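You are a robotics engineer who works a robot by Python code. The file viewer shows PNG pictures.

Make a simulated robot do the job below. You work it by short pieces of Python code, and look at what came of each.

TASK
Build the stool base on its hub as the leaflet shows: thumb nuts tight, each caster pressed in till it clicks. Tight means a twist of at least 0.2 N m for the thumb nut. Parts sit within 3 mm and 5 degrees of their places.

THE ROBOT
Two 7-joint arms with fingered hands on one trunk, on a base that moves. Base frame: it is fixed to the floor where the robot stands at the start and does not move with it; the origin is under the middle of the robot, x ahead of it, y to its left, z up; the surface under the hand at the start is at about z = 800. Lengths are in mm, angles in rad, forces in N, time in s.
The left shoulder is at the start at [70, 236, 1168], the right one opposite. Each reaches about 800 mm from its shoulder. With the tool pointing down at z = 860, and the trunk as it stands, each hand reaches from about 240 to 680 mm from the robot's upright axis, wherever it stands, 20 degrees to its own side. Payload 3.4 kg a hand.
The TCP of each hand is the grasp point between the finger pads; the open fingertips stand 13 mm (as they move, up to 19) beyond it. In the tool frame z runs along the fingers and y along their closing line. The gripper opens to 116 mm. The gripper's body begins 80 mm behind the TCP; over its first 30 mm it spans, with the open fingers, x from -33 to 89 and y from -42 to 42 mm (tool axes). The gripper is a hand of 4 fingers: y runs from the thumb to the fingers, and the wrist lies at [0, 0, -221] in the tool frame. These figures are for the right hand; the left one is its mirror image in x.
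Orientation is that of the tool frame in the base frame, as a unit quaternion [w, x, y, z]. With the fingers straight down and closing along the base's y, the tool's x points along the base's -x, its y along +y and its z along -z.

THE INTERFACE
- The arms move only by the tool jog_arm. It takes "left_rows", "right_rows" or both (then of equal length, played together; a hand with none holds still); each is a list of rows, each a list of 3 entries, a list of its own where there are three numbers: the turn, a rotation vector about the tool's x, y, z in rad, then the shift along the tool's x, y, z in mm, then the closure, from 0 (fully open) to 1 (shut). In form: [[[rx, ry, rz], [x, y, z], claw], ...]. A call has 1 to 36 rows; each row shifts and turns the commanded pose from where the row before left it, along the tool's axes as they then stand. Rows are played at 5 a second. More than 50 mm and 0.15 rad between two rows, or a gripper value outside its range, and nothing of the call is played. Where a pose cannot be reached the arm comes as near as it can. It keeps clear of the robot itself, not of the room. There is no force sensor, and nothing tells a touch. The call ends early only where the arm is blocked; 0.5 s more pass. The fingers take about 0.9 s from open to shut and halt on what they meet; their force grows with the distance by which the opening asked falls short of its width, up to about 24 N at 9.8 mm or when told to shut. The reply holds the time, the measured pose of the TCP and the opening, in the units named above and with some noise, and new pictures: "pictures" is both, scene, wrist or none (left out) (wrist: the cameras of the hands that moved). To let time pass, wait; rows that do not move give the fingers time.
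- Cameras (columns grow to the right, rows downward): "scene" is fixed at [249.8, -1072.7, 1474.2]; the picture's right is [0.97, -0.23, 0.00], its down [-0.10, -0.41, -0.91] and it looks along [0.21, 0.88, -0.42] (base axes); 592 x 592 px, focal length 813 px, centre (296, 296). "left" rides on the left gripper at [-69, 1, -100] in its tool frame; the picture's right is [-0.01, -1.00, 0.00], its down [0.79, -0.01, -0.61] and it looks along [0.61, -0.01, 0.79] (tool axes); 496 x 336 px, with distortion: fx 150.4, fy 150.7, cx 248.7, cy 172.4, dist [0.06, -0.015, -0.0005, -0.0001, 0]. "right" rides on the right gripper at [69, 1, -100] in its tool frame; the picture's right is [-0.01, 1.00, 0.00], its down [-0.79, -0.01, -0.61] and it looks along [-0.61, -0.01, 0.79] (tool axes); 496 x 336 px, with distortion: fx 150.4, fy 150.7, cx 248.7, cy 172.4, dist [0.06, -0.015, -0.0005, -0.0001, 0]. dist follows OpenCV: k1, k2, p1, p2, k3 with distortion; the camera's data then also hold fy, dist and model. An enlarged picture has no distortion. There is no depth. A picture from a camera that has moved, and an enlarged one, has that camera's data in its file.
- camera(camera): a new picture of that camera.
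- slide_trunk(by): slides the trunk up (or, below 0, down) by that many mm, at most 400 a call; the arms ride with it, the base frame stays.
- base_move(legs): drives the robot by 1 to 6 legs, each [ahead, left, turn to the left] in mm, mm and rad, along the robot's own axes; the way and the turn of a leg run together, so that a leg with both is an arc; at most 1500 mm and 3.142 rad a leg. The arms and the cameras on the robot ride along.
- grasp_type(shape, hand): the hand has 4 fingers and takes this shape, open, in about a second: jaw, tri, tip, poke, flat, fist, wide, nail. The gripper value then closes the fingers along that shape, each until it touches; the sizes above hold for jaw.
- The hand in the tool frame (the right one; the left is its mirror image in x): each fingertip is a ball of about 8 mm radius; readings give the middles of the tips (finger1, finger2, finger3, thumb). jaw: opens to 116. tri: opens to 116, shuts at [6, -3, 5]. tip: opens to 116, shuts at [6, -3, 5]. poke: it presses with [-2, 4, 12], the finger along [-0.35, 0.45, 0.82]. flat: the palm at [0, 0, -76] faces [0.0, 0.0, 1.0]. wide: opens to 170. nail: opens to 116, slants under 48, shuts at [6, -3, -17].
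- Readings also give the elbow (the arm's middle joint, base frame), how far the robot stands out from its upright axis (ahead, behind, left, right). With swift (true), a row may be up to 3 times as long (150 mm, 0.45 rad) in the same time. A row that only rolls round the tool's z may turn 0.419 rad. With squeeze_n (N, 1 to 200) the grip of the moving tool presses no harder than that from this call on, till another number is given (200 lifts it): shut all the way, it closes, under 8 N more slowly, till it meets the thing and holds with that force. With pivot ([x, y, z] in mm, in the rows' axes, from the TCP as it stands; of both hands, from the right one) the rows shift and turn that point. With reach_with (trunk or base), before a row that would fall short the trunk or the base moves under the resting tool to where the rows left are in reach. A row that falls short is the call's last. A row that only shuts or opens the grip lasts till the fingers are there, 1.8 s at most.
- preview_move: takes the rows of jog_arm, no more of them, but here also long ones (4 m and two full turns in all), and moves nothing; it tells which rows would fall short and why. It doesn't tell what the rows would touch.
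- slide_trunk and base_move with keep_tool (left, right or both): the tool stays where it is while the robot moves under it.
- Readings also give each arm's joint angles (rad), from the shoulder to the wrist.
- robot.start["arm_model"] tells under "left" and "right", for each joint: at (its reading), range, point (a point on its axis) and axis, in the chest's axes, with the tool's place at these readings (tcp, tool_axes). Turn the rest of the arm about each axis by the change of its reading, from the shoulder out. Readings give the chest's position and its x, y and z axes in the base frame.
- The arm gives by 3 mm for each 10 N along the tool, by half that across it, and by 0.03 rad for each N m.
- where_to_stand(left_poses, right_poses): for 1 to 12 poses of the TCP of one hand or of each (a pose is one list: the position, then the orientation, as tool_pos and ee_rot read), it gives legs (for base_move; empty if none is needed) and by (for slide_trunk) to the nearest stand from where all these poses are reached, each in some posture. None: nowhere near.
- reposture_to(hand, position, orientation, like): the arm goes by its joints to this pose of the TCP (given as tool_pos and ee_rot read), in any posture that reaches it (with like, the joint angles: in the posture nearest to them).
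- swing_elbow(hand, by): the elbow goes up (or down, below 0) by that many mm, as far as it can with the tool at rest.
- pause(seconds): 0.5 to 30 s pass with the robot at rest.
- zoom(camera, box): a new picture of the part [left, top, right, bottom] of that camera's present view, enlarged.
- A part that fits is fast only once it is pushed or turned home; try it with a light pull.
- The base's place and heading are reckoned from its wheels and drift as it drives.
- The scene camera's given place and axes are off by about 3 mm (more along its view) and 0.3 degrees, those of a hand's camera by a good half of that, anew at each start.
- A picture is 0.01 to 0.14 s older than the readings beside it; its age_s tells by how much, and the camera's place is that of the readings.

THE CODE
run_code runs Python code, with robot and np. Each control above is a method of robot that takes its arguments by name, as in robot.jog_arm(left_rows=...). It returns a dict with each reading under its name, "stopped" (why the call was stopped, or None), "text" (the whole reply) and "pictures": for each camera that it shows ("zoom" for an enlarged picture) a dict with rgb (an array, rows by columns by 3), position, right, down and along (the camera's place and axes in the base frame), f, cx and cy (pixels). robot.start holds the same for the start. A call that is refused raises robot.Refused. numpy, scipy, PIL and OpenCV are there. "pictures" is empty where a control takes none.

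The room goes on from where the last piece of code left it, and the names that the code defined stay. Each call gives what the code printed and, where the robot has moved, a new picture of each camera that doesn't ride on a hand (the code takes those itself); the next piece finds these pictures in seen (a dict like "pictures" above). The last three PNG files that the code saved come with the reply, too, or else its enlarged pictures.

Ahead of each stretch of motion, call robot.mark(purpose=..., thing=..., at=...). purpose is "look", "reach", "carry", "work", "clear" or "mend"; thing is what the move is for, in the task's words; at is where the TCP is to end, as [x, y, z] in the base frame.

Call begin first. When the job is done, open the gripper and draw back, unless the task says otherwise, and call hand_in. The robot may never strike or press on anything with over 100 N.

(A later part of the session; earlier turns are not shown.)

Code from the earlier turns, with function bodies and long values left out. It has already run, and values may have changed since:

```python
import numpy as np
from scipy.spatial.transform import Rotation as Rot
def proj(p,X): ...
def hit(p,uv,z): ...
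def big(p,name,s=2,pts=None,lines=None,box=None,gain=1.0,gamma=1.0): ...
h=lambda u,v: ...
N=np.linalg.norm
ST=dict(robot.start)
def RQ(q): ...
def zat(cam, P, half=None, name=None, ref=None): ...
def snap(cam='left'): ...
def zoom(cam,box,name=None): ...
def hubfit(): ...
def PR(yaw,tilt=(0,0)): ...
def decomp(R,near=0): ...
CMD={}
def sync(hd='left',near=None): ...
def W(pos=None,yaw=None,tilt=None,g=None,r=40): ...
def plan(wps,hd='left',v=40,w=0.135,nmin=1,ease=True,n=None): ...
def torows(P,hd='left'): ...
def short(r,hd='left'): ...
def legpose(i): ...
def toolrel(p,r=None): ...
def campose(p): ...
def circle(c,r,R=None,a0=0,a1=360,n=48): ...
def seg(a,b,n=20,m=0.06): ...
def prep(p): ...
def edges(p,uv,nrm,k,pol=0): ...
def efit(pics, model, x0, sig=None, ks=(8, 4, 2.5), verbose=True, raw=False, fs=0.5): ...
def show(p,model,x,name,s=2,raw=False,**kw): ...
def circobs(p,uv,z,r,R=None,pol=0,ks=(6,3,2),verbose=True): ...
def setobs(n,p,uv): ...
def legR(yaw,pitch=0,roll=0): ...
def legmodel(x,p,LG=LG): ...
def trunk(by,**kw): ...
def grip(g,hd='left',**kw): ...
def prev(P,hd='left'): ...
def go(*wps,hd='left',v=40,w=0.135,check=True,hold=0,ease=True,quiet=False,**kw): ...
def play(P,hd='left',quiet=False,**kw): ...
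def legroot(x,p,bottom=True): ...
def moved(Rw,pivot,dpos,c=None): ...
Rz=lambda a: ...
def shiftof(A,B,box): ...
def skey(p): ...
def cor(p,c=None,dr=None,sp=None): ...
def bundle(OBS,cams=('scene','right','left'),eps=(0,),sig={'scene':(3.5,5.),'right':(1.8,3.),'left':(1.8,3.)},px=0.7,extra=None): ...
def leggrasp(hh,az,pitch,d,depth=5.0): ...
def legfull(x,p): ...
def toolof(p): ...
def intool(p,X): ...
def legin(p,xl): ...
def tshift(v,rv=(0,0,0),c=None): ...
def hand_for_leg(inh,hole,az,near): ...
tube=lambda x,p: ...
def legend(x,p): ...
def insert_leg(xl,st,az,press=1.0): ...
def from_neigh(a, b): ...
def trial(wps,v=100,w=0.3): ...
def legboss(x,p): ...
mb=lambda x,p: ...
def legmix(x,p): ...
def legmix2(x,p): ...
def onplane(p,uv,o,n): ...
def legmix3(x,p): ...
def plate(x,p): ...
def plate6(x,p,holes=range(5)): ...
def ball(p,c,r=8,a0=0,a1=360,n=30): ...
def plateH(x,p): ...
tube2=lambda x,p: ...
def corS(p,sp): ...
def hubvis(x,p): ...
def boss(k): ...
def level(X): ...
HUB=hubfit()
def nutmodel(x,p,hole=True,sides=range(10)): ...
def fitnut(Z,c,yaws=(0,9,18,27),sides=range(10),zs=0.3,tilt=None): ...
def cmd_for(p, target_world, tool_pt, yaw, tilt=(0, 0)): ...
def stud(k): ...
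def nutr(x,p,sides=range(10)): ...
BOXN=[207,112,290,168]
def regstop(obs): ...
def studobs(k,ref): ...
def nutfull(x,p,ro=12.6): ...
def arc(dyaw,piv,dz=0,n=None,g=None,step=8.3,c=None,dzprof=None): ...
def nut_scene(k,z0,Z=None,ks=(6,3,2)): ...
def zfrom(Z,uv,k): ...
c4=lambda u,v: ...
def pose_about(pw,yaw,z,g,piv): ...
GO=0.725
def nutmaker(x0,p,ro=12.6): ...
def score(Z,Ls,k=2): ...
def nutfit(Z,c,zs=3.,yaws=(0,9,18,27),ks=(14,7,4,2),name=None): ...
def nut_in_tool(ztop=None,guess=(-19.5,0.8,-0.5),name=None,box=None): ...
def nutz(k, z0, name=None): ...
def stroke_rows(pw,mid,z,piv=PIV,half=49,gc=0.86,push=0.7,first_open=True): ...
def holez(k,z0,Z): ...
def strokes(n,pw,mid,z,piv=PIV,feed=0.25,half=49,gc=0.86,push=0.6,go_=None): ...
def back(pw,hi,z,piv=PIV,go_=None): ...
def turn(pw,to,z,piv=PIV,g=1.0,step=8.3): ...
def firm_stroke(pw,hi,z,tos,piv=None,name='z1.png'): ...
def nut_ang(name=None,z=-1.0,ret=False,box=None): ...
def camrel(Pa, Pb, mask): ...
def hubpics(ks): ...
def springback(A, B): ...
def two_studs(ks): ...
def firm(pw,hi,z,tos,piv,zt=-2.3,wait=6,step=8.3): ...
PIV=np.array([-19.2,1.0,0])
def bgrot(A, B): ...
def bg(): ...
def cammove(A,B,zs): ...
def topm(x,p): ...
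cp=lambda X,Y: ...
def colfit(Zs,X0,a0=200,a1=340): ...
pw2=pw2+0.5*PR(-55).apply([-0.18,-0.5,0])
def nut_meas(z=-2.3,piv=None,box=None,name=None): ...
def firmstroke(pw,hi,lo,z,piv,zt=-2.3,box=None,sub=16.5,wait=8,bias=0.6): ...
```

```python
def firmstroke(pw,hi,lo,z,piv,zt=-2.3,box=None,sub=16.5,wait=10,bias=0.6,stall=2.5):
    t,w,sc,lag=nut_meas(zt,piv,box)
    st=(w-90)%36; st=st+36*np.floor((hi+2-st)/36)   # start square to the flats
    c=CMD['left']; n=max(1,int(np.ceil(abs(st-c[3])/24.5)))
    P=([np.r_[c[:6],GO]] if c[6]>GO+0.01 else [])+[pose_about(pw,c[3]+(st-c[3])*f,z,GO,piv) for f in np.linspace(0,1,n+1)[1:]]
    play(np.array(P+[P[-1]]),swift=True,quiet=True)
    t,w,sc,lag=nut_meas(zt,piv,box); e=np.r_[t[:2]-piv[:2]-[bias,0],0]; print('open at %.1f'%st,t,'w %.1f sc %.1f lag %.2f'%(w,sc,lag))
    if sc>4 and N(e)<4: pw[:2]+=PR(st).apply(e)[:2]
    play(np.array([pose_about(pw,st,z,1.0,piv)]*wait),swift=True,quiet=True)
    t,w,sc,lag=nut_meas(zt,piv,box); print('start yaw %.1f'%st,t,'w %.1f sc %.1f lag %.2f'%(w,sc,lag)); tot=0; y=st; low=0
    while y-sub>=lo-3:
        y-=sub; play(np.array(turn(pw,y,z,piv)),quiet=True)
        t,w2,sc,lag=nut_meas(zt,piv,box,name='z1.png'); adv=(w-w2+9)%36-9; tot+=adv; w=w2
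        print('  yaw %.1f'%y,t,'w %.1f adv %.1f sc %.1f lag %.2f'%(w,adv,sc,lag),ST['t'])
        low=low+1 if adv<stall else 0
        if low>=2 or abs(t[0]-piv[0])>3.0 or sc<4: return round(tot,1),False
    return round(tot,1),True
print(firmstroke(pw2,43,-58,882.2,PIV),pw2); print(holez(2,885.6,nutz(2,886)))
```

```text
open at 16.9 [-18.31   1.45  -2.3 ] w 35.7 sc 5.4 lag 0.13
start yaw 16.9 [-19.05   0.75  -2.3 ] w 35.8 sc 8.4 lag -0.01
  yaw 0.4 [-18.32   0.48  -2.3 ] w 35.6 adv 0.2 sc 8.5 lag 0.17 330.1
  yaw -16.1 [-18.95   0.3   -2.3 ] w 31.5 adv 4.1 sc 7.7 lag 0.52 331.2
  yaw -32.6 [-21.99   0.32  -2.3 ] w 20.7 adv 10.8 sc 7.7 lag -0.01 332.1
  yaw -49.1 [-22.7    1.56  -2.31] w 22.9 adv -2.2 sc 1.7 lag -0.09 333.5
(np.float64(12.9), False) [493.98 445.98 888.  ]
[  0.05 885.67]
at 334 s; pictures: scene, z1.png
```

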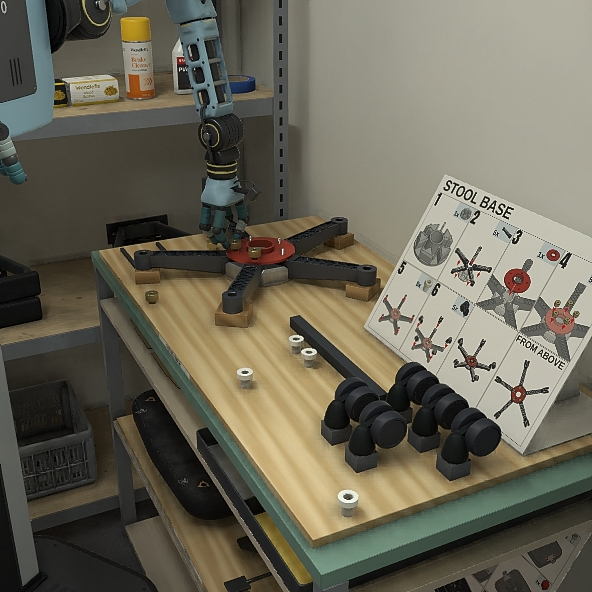

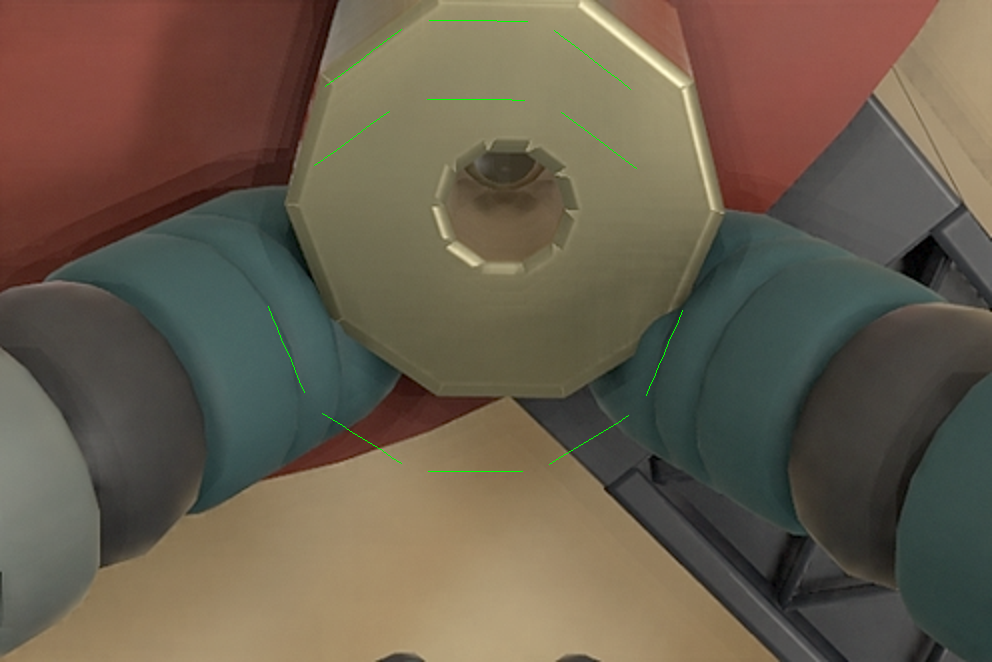

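```python
print(ST['left_tool_pos'],CMD['left'],ST['left_fingertips'],ST['left_grip_width'],decomp(Rot.from_quat(np.roll(ST['left_ee_rot'],-1)),-50))
Z=zoom('left',[207,95,290,151]); a,R=toolof(Z); print(a,decomp(R,-50))
print(nut_meas(-2.3,np.array([-27,0,0]),[207,95,290,151]))
A2=bg()
r=grip(GO); print(nut_meas(-2.3,PIV,name='z1.png')); print(holez(2,885.6,nutz(2,885.6,'z2.png')))
```

```text
[475.5, 466.2, 881.3] [480.67 459.85 882.2  -49.15   0.     0.     1.  ] [[-19.4, 13.0, 2.8], [18.8, 4.8, 3.8], [18.6, -5.5, 4.8], [-17.8, -12.9, 1.3]] 12.7 (np.float64(-49.182001003051965), array([0.34, 0.47]))
[475.04 465.58 882.65] (np.float64(-49.23171455629128), array([0.33, 0.31]))
(array([-28.19,  -0.06,  -2.29]), np.float64(22.164002267433133), 5.286609649658203, np.float64(-0.08643937559496351))
t 334.9 pos [479.7, 460.9, 883.2] w 32.3 q [0.126, 1.854, -1.436, 1.878, -1.634, 0.253, -1.581] elbow [406.7, 496.7, 1397.2] stopped None
[[-19.2, 24.7, 5.4], [19.6, 23.0, 2.9], [19.8, -22.8, 4.6], [-19.2, -24.2, 5.4]]
(array([-20.98,   0.24,  -2.3 ]), np.float64(21.809958436251), 8.467253684997559, np.float64(-0.029234986861908396))
[ -0.08 885.64]
at 335 s; pictures: scene, z1.png, z2.png
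```

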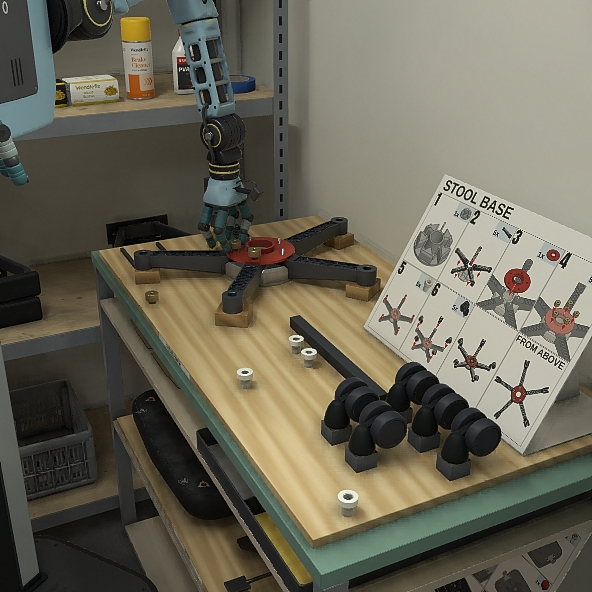

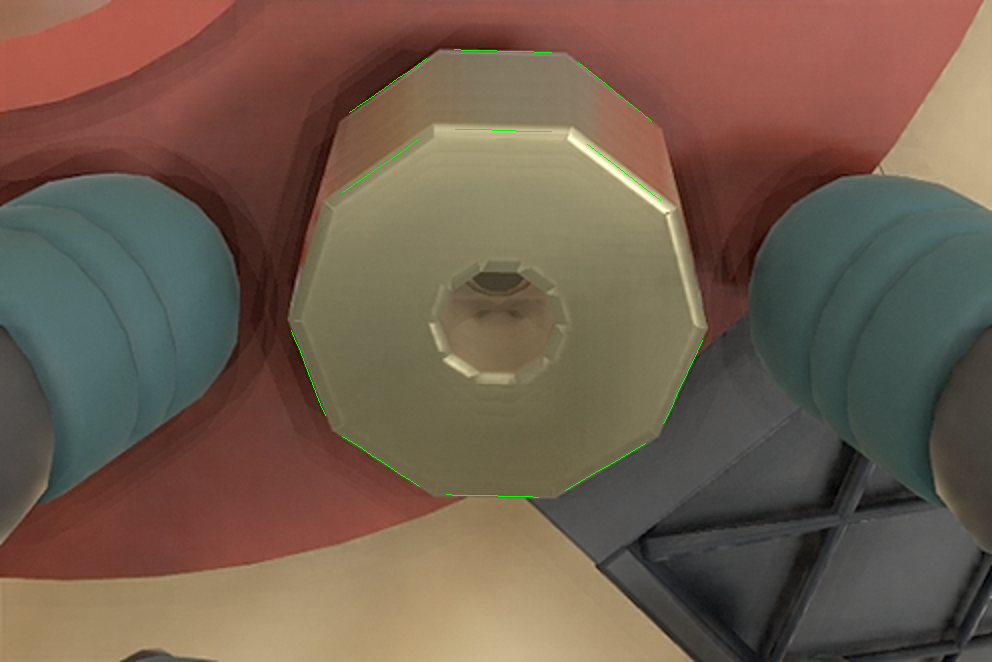

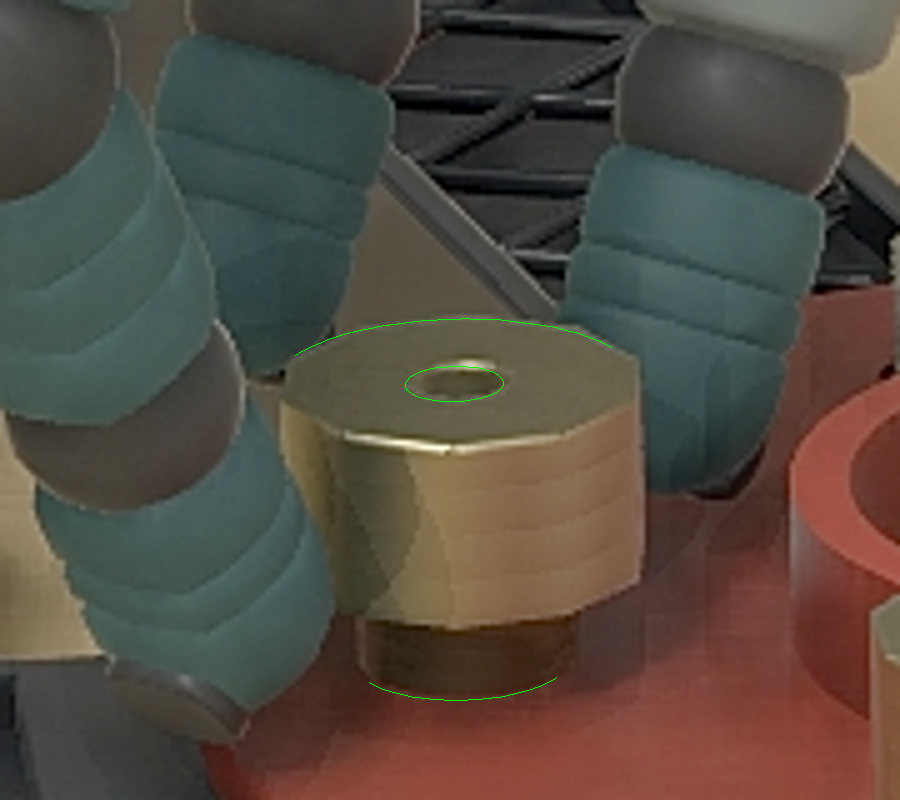

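```python
BOXF=[207,148,290,204]
ZF=zoom('left',BOXF); ZNr=zoom('left',BOXN)
a,R=toolof(ZF)
def sph(c,r,p,a0=0,a1=360):
    o=cor(p)['position']; d=c-o; D=N(d); d=d/D; e1=np.cross(d,cor(p)['down']); e1/=N(e1); e2=np.cross(d,e1)
    an=np.radians(np.linspace(a0,a1,24)); rr=r*np.sqrt(1-(r/D)**2); return c-d*r*r/D+rr*(np.cos(an)[:,None]*e1+np.sin(an)[:,None]*e2)
tips=np.array(ST['left_fingertips']); print(tips)
big(cor(ZF),'z1.png',2,lines=[sph(a+R.apply([19,s*24,4.6]),8,ZF) for s in (1,-1)],gamma=0.7)
big(cor(ZNr),'z2.png',2,lines=[sph(a+R.apply([-19,s*24,4.6]),8,ZNr) for s in (1,-1)],gamma=0.7)
n1=np.array([313.4,343.0,834.6])
PIVF=np.array([18.8,0.8,0])
for yw in (-3.2,32.8):
    hov=pose_about(n1+[2,3,0],yw,884,GO,PIVF); c=CMD['left']
    print(yw,trial([W([c[0],c[1],925],r=22),W([hov[0],hov[1],915],yaw=yw,r=25),W(hov[:3]),W(hov[:3]-[0,0,51])],v=40,w=0.135))
```

```text
[[-19.2  24.7   5.4]
 [ 19.6  23.    2.9]
 [ 19.8 -22.8   4.6]
 [-19.2 -24.2   5.4]]
-3.2 (9, 'every row is in reach')
32.8 (14, 'every row is in reach')
at 335 s; pictures: scene, z1.png, z2.png
```

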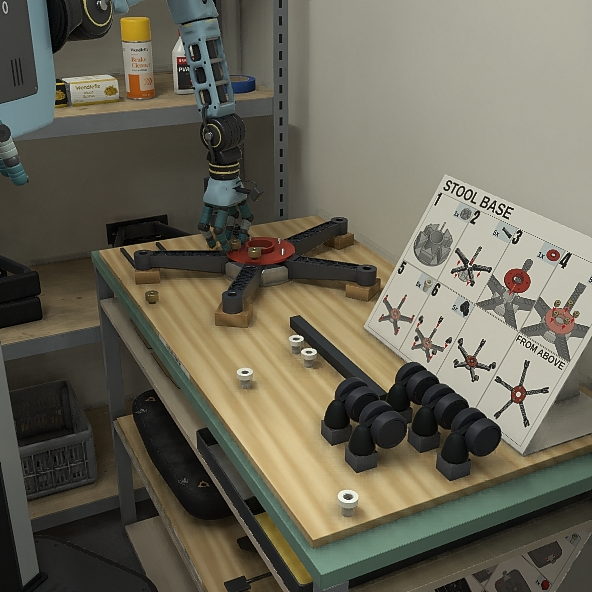

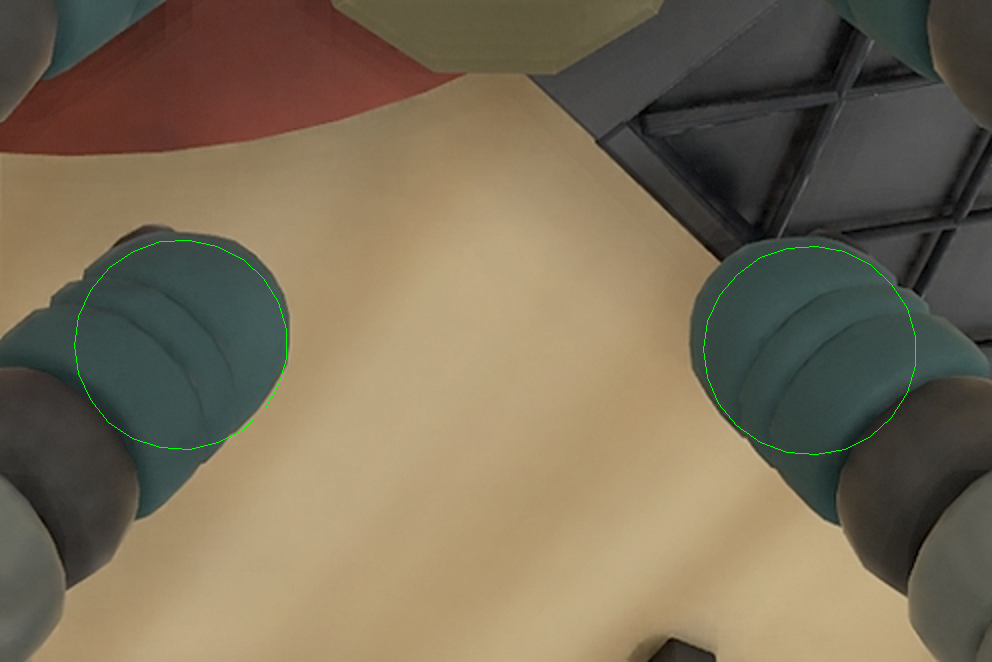

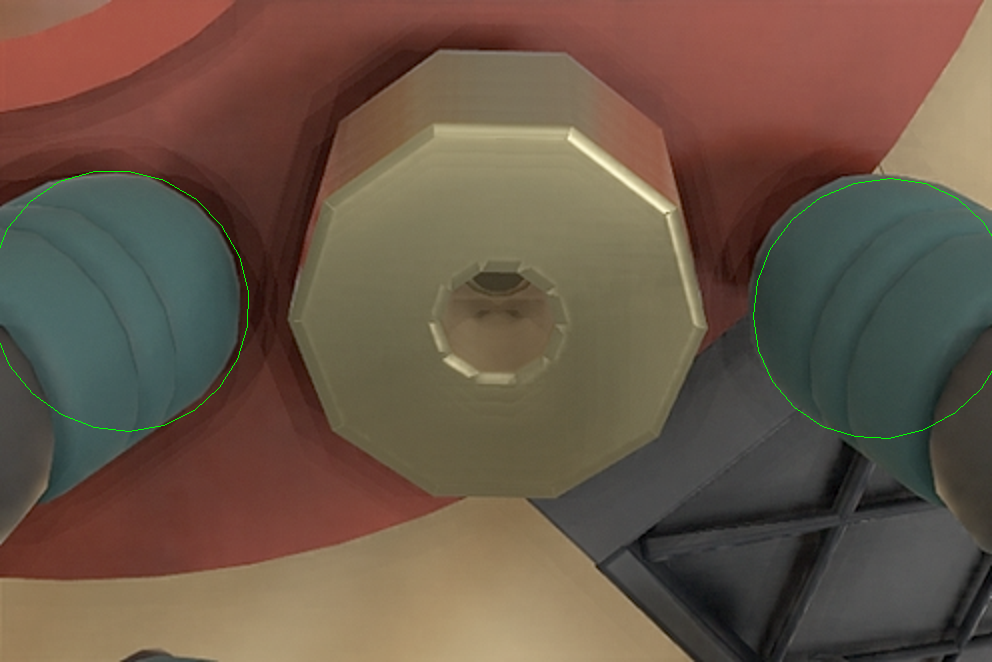

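```python
PIVF=np.array([18.4,0.5,0])
hov=pose_about(n1+[2,3,0],-3.2,880,GO,PIVF); c=CMD['left']
robot.mark(purpose='reach',thing='thumb nut',at=[float(hov[0]),float(hov[1]),834.0])
go(W([c[0],c[1],922],r=20),W([hov[0],hov[1],912],yaw=-3.2,r=25),W(hov[:3]),v=38,hold=1)
L=snap('left'); big(L,'l.png',2)
Zn=zat('left',n1[None],ref=L); x,sc=nutfit(Zn,n1,zs=0.5,name='z1.png'); print(x,sc,intool(Zn,x[:3]),decomp(toolof(Zn)[1],0))
Zs=zoom('scene',[208,205,308,305]); big(cor(Zs),'z2.png',2,pts=[stud(k) for k in range(5)],gamma=0.7)
```

```text
t 337.4 pos [332.6, 344.8, 881.7] w 32.6 q [0.637, 1.691, -2.014, 2.358, -2.843, 0.707, 0.408] elbow [401.6, 507.4, 1349.5] stopped None
[311.8  342.64 831.56  15.2 ] 6.896551609039307 [19.21 -0.8  50.64] (np.float64(-3.1810151090864736), array([-0.14, -0.06]))
at 337 s; pictures: scene, l.png, z1.png, z2.png
```

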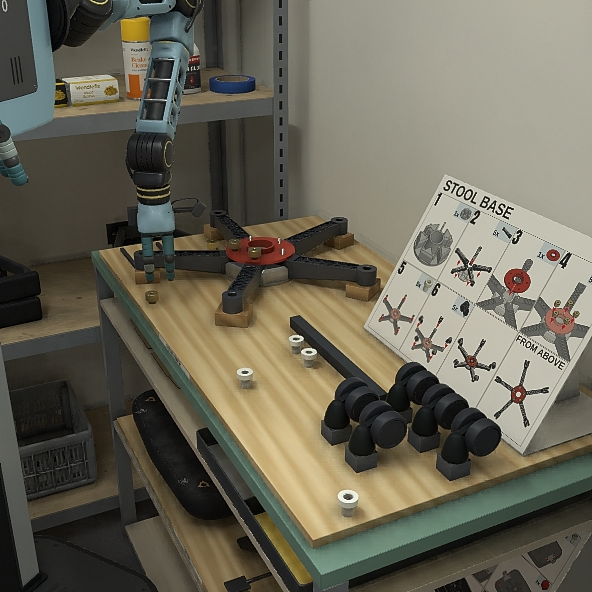

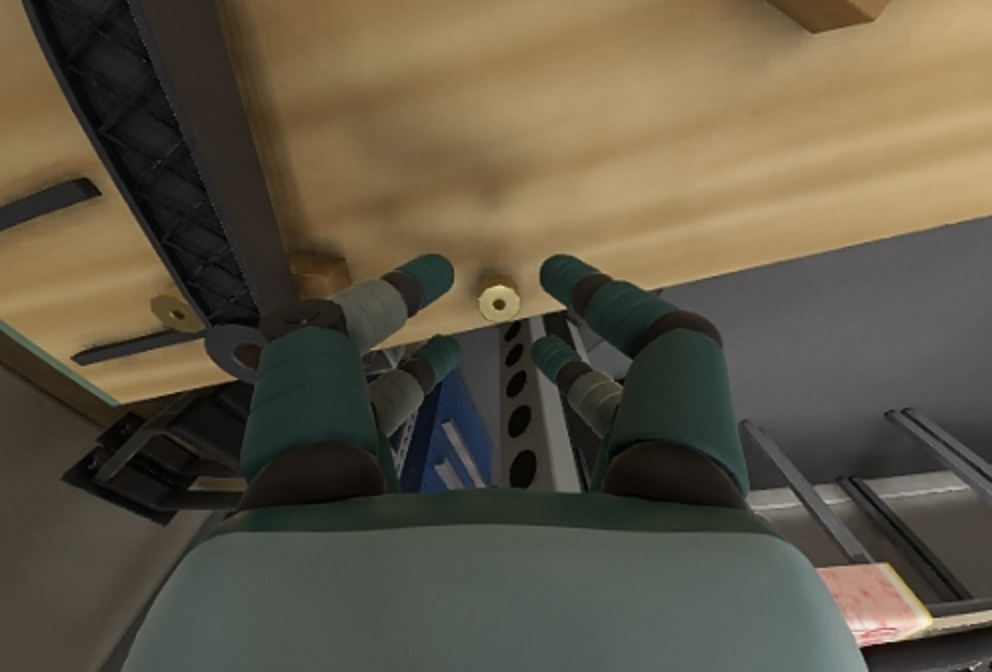

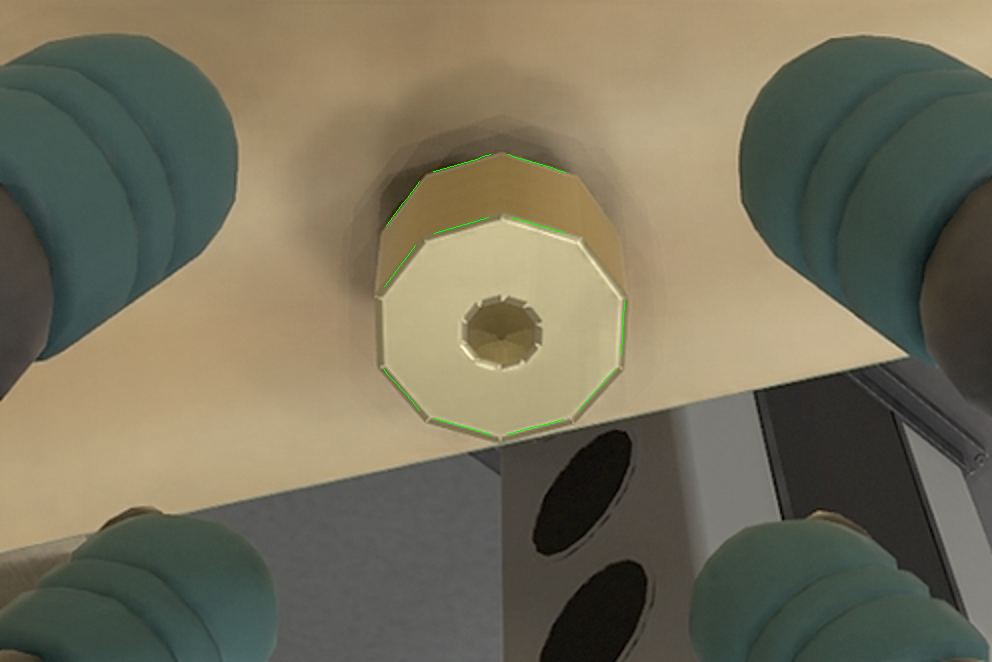

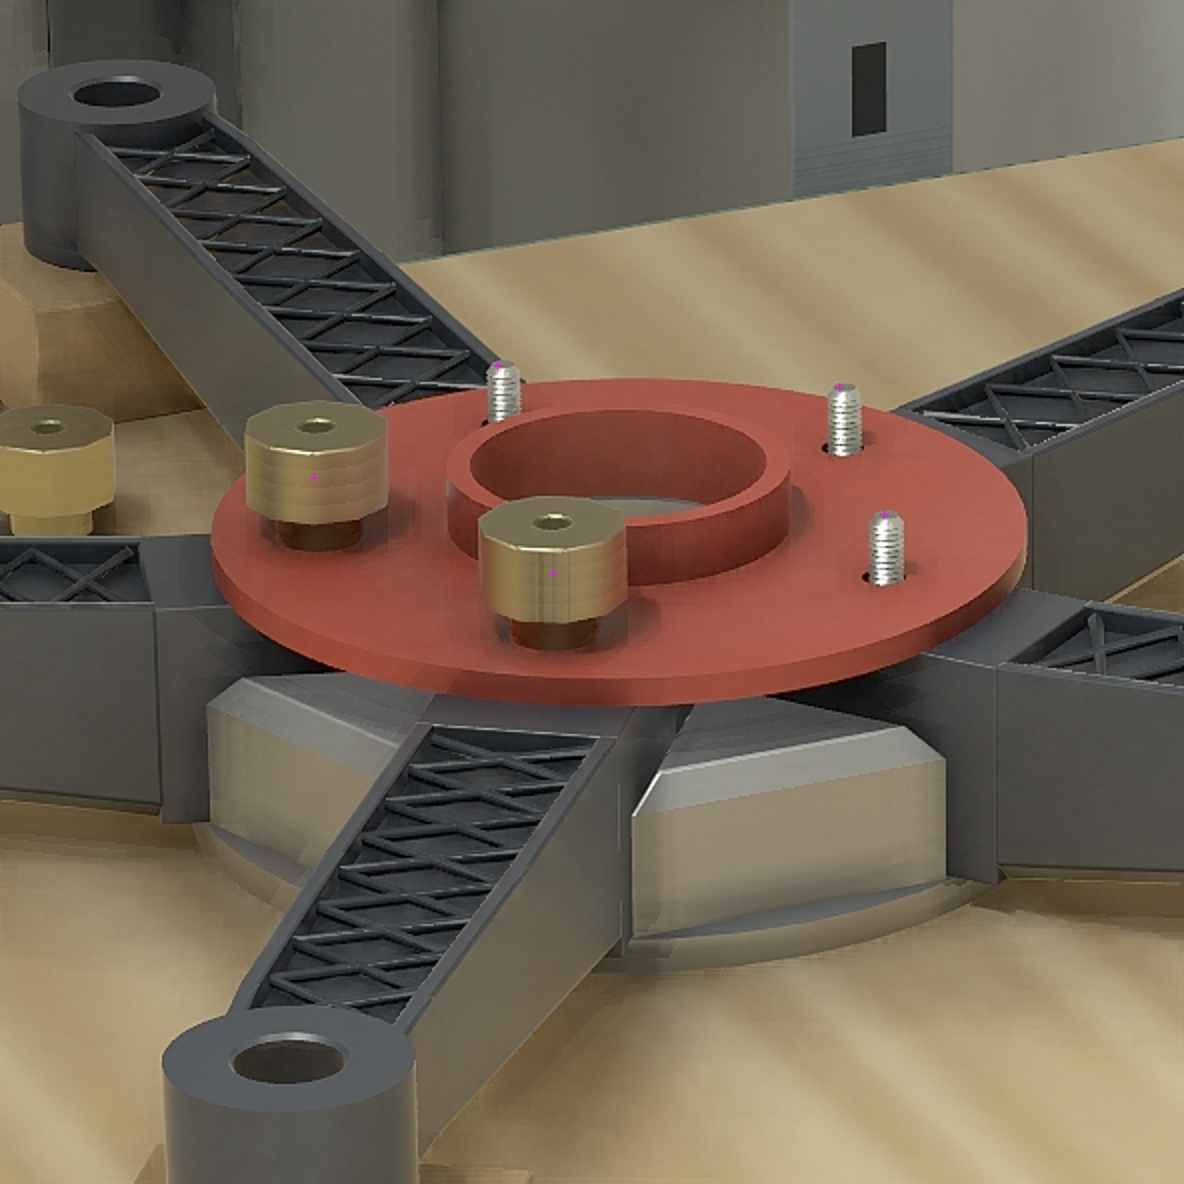

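```python
HUB[0]+=0.65; HUB[1]-=0.1
uv=circobs(Zn,h(502,332),834.6,3.8,ks=(3,2)); X=hit(cor(Zn),uv,834.6); t=intool(Zn,X); print(X,t)
pos,yaw,tl=tshift(t-PIVF); print(pos)
go(W(pos),v=22,hold=1)
print(nut_meas(0,PIVF,BOXF,'z1.png')); print(nut_in_tool(guess=PIVF,box=BOXF))
```

```text
fit [313.43 342.33   3.8 ] n 48 med 0.35 inl 0.71
[313.43 342.33 834.6 ] [17.56 -1.02 47.6 ]
[334.5  342.91 832.4 ]
Traceback (most recent call last):
  File "code124", line 4, in <module>
    go(W(pos),v=22,hold=1)
    ~~^^^^^^^^^^^^^^^^^^^^
  File "code25", line 12, in go
    if not t.startswith('every row is in reach'): raise RuntimeError(t)
                                                  ^^^^^^^^^^^^^^^^^^^^^
RuntimeError: left hand would fall short: row 3 (row 3: joint 3, 5 at its end (1 is at the shoulder); short by 8.0 mm and 0.0 rad; another posture of the arm reaches the last pose; with reach_with the robot looks for a place from which the rows are in reach)
at 337 s; pictures: scene
```

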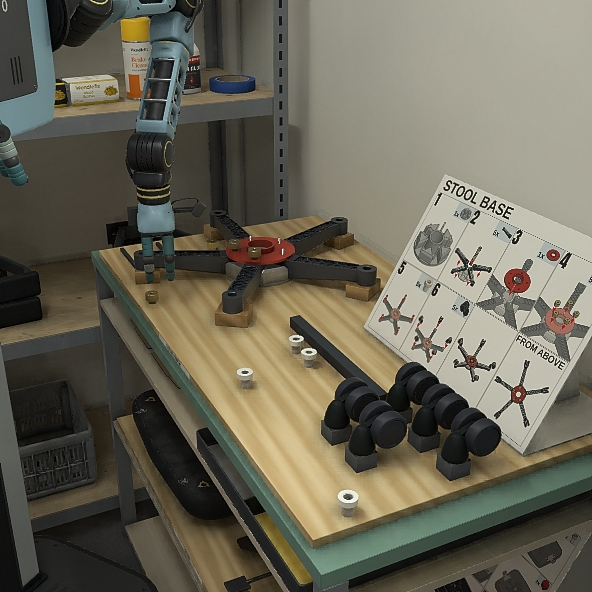

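```python
trunk(-32)
Zn=zat('left',n1[None]); uv=circobs(Zn,proj(cor(Zn),X)[0],834.6,3.8,ks=(5,3,2)); X2=hit(cor(Zn),uv,834.6); t=intool(Zn,X2); print(X2,t)
pos,yaw,tl=tshift(t-PIVF); print(pos,CMD['left'])
go(W(pos),v=12,hold=1)
print(nut_meas(0,PIVF,BOXF,'z1.png')); print(nut_in_tool(guess=PIVF,box=BOXF))
```

```text
t 338.6 pos [332.6, 345.1, 849.6] w 32.6 q [0.677, 1.691, -2.053, 2.354, -2.84, 0.709, 0.4] elbow [404.0, 510.0, 1318.5] stopped None
fit [312.44 343.89   3.55] n 48 med 0.62 inl 0.6
[312.44 343.89 834.6 ] [18.45 -0.95 16.65]
[333.62 343.03 831.35] [333.74 344.47 848.    -3.2    0.     0.     0.72]
t 339.6 pos [333.1, 342.4, 831.8] w 32.6 q [0.67, 1.62, -2.065, 2.295, -2.871, 0.702, 0.457] elbow [410.7, 502.9, 1302.2] stopped None
(array([18.25,  1.23, -0.  ]), np.float64(15.063497358652798), 6.777883052825928, np.float64(-0.04217086809062476))
(array([17.16,  1.19, -1.84]), np.float64(14.8), np.float64(0.1), 8.8, np.float64(-3.24))
at 340 s; pictures: scene, z1.png
```

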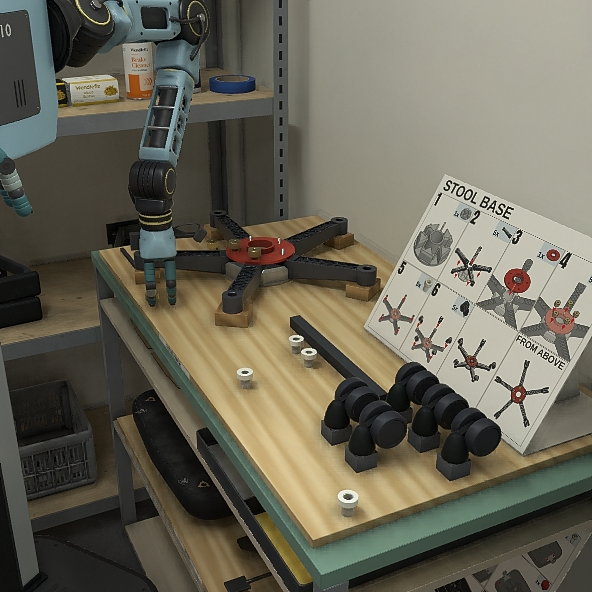

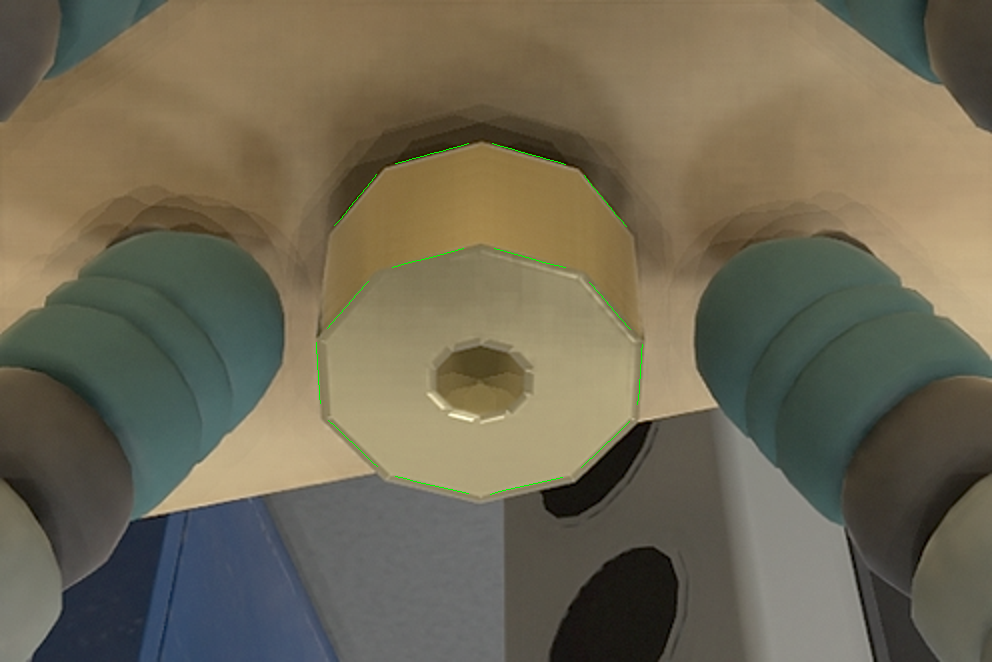

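```python
pos,yaw,tl=tshift([-0.8,0.5,0]); play(np.array([np.r_[pos,yaw,tl,GO]]),quiet=True)
grip(0.87)
s4=stud(4); tgt=pose_about(s4+[2.0,3.0,0],4,898.8,0.87,PIVF); print(s4,tgt)
robot.mark(purpose='carry',thing='thumb nut',at=[float(tgt[0]),float(tgt[1]),886.0])
c=CMD['left']
go(W([c[0]+6,c[1],918],r=45),W([tgt[0],tgt[1],918],yaw=4,r=14),W(tgt[:3]),v=36,hold=1)
L=snap('left'); big(L,'l.png',2)
print(nut_meas(-1.5,PIVF,BOXF,'z1.png')); print(nut_in_tool(guess=PIVF,box=BOXF))
Zs=zoom('scene',[225,195,325,295]); big(cor(Zs),'z2.png',2,pts=[stud(k) for k in range(5)],gamma=0.7)
```

```text
t 341.4 pos [333.2, 343.1, 832.0] w 15.8 q [0.672, 1.621, -2.063, 2.293, -2.866, 0.698, 0.452] elbow [410.7, 500.8, 1302.4] stopped None
[[-19.4, 11.4, 3.5], [18.7, 18.2, 4.9], [18.4, -19.3, 5.6], [-18.6, -14.0, 3.7]]
[582.3  402.11 876.5 ] [602.69 405.9  898.8    4.     0.     0.     0.87]
Traceback (most recent call last):
  File "code126", line 6, in <module>
    go(W([c[0]+6,c[1],918],r=45),W([tgt[0],tgt[1],918],yaw=4,r=14),W(tgt[:3]),v=36,hold=1)
    ~~^^^^^^^^^^^^^^^^^^^^^^^^^^^^^^^^^^^^^^^^^^^^^^^^^^^^^^^^^^^^^^^^^^^^^^^^^^^^^^^^^^^^
  File "code25", line 12, in go
    if not t.startswith('every row is in reach'): raise RuntimeError(t)
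                                                  ^^^^^^^^^^^^^^^^^^^^^
RuntimeError: left hand would fall short: row 3 (row 3: joint 4 at its end (1 is at the shoulder); short by 10.0 mm and 0.0 rad; another posture of the arm reaches the last pose; with reach_with the robot looks for a place from which the rows are in reach)
at 341 s; pictures: scene
```

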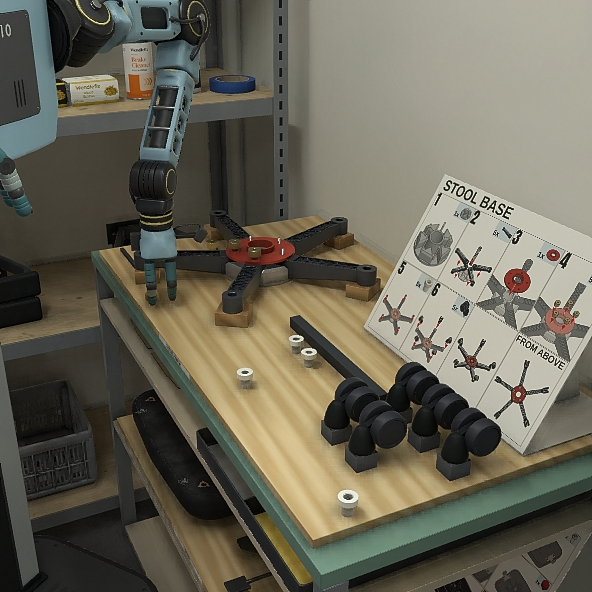

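```python
c=CMD['left']
go(W([c[0]+1,c[1],856],r=14),W([425,356,918],r=40),W([tgt[0],tgt[1],918],yaw=4,r=14),W(tgt[:3]),v=36,hold=1)
L=snap('left'); big(L,'l.png',2)
print(nut_meas(-1.5,PIVF,BOXF,'z1.png')); print(nut_in_tool(guess=PIVF,box=BOXF))
Zs=zoom('scene',[225,195,325,295]); big(cor(Zs),'z2.png',2,pts=[stud(k) for k in range(5)],gamma=0.7)
```

```text
t 344.5 pos [602.0, 407.0, 899.5] w 15.5 q [0.714, 1.738, -1.504, 1.637, -1.461, 0.785, -0.899] elbow [404.8, 507.0, 1335.5] stopped None
(array([18.53,  0.59, -1.5 ]), np.float64(22.019012909104983), 7.436666965484619, np.float64(-0.04521693053135323))
(array([20.32,  0.69,  1.16]), np.float64(21.4), np.float64(-0.6), 7.3, np.float64(3.95))
at 344 s; pictures: scene, l.png, z1.png, z2.png
```

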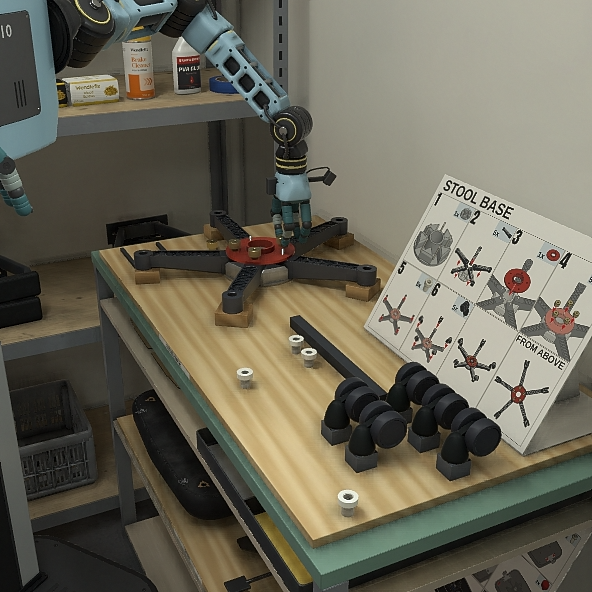

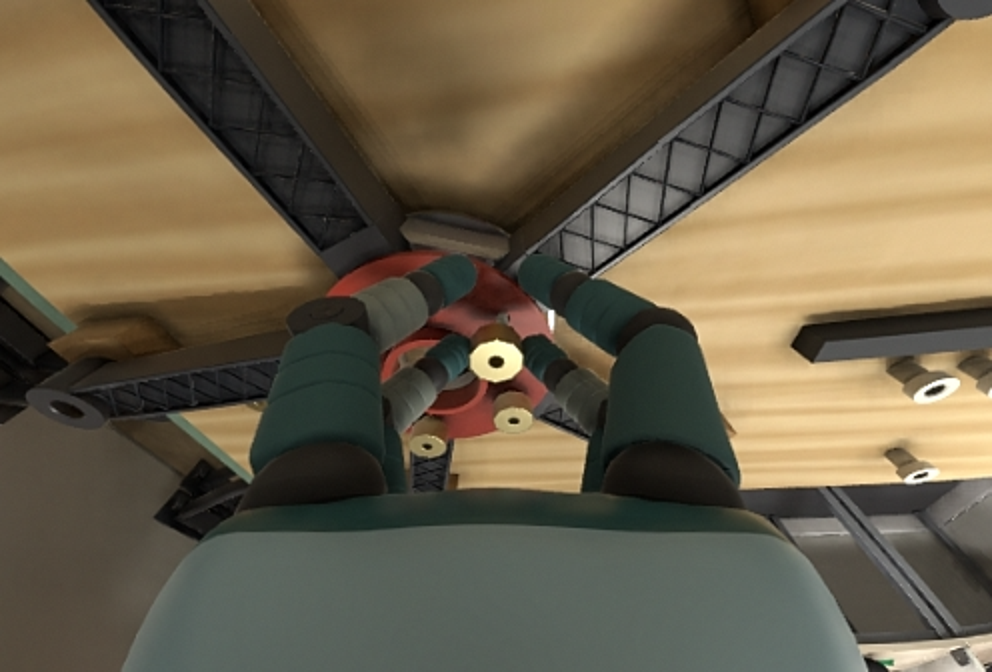

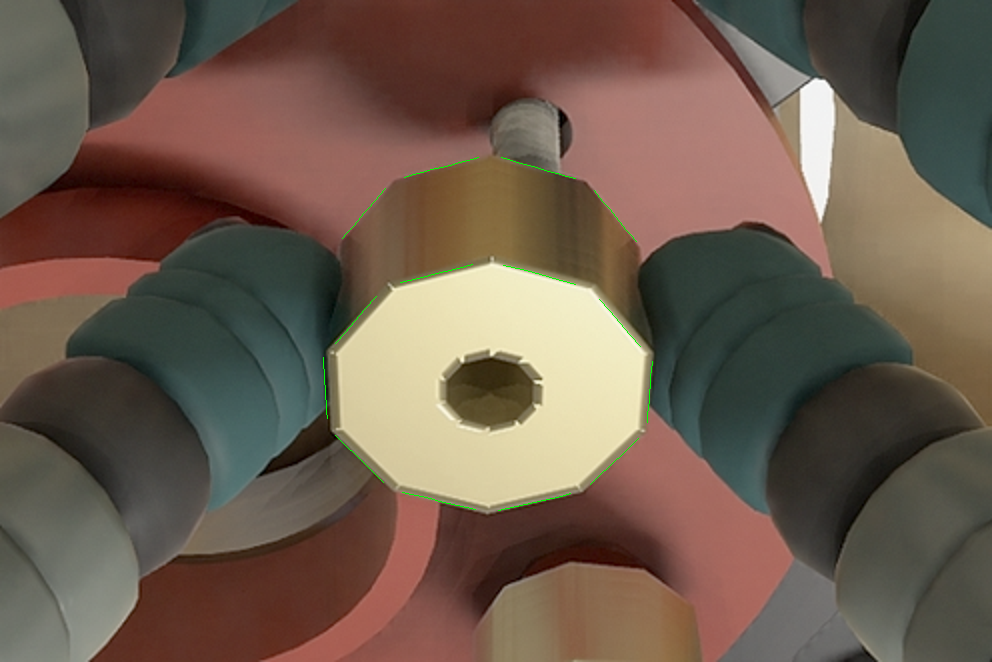

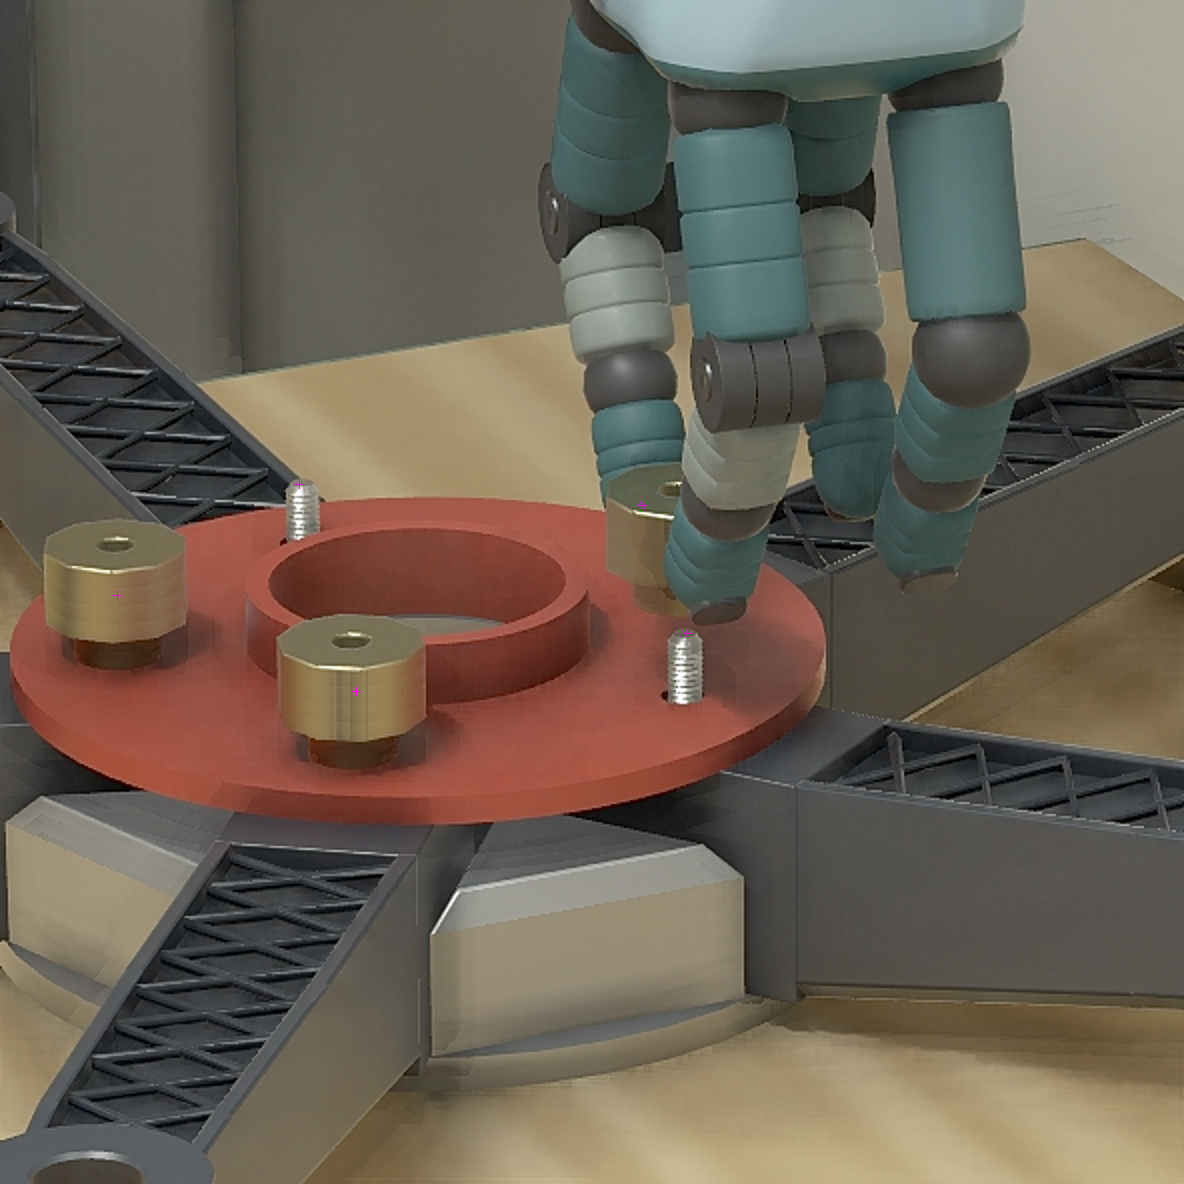

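```python
ZN=zoom('left',BOXF); a,R=toolof(ZN)
uvh=circobs(ZN,h(491,390),a[2]+1,3.8,ks=(3,2))
# stud shank edges in the hand picture
st_=[hit(cor(ZN),h(494,140),868.5),hit(cor(ZN),h(560,140),868.5)]; print('stud',intool(ZN,np.mean(st_,0)),N(st_[0]-st_[1]),np.mean(st_,0)-stud(4))
for zt in (-2,-1,0,1): X=hit(cor(ZN),uvh,a[2]-zt); print(zt,X,X-stud(4),intool(ZN,X))
X=hit(cor(ZN),uvh,a[2]+1)
uu,vv=proj(cor(Zs),stud(4)+[0,0,10])[0].astype(int)
big(cor(Zs),'z2.png',6,box=(uu-70,vv-70,uu+70,vv+70),gamma=0.7,lines=[circle(X-[0,0,20],7.3,a0=170,a1=350),circle(X,3.3),circle(X,12.3,a0=60,a1=200),circle(stud(4),2)])
```

```text
fit [582.62 404.43   3.8 ] n 48 med 0.28 inl 0.73
stud [18.3  -2.68 32.9 ] 5.870820962271212 [ 0.71 -0.6  -8.  ]
-2 [583.48 404.49 903.41] [ 1.18  2.38 26.91] [17.64  0.37 -2.  ]
-1 [582.62 404.43 902.41] [ 0.32  2.32 25.91] [18.5   0.37 -1.  ]
0 [581.76 404.38 901.41] [-0.54  2.26 24.91] [19.36  0.37  0.  ]
1 [580.91 404.32 900.41] [-1.4   2.21 23.91] [20.22  0.37  1.  ]
at 344 s; pictures: z2.png
```

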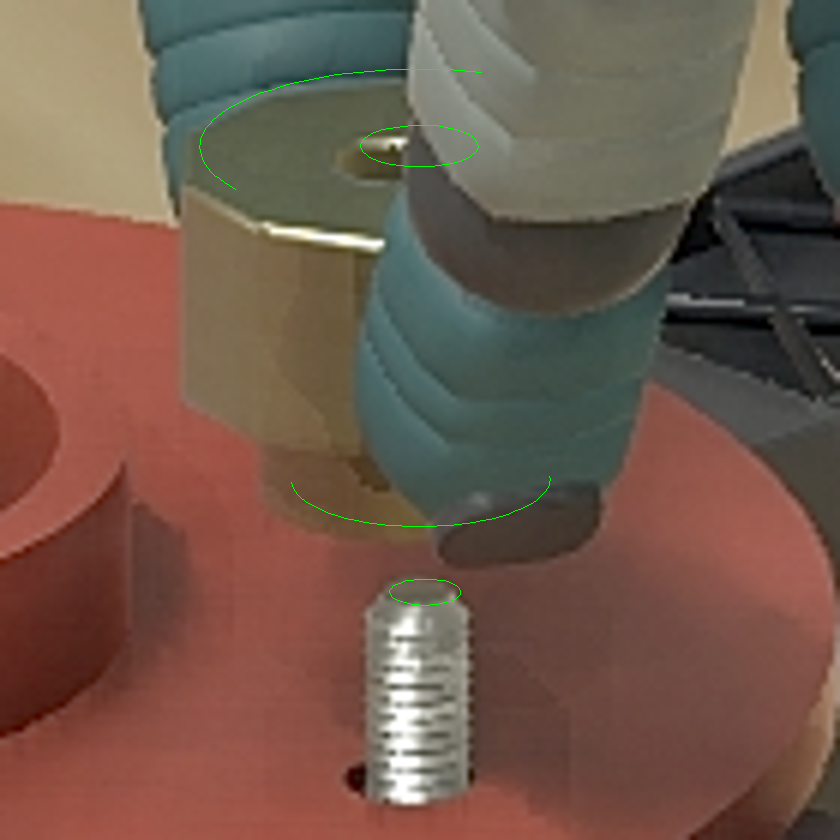

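```python
c=CMD['left'].copy(); p1=c[:3]+[0.85,-3.0,-2.5]
play(np.array([np.r_[p1,c[3:]]]*2))
ZN=zoom('left',BOXF); a,R=toolof(ZN); big(ZN,'z1.png',2,gamma=0.7)
Zs=zoom('scene',[225,195,325,295]); X=stud(4)+[-0.3,0,22.2]
big(cor(Zs),'z2.png',6,box=(uu-70,vv-70,uu+70,vv+70),gamma=0.7,lines=[circle(X-[0,0,20],7.3,a0=170,a1=350),circle(X,3.3),circle(X,12.3,a0=60,a1=200)])
```

```text
t 345.5 pos [601.7, 403.3, 896.0] w 15.2 q [0.712, 1.726, -1.504, 1.632, -1.47, 0.784, -0.888] elbow [406.0, 505.6, 1332.7] stopped None
at 346 s; pictures: scene, z1.png, z2.png
```

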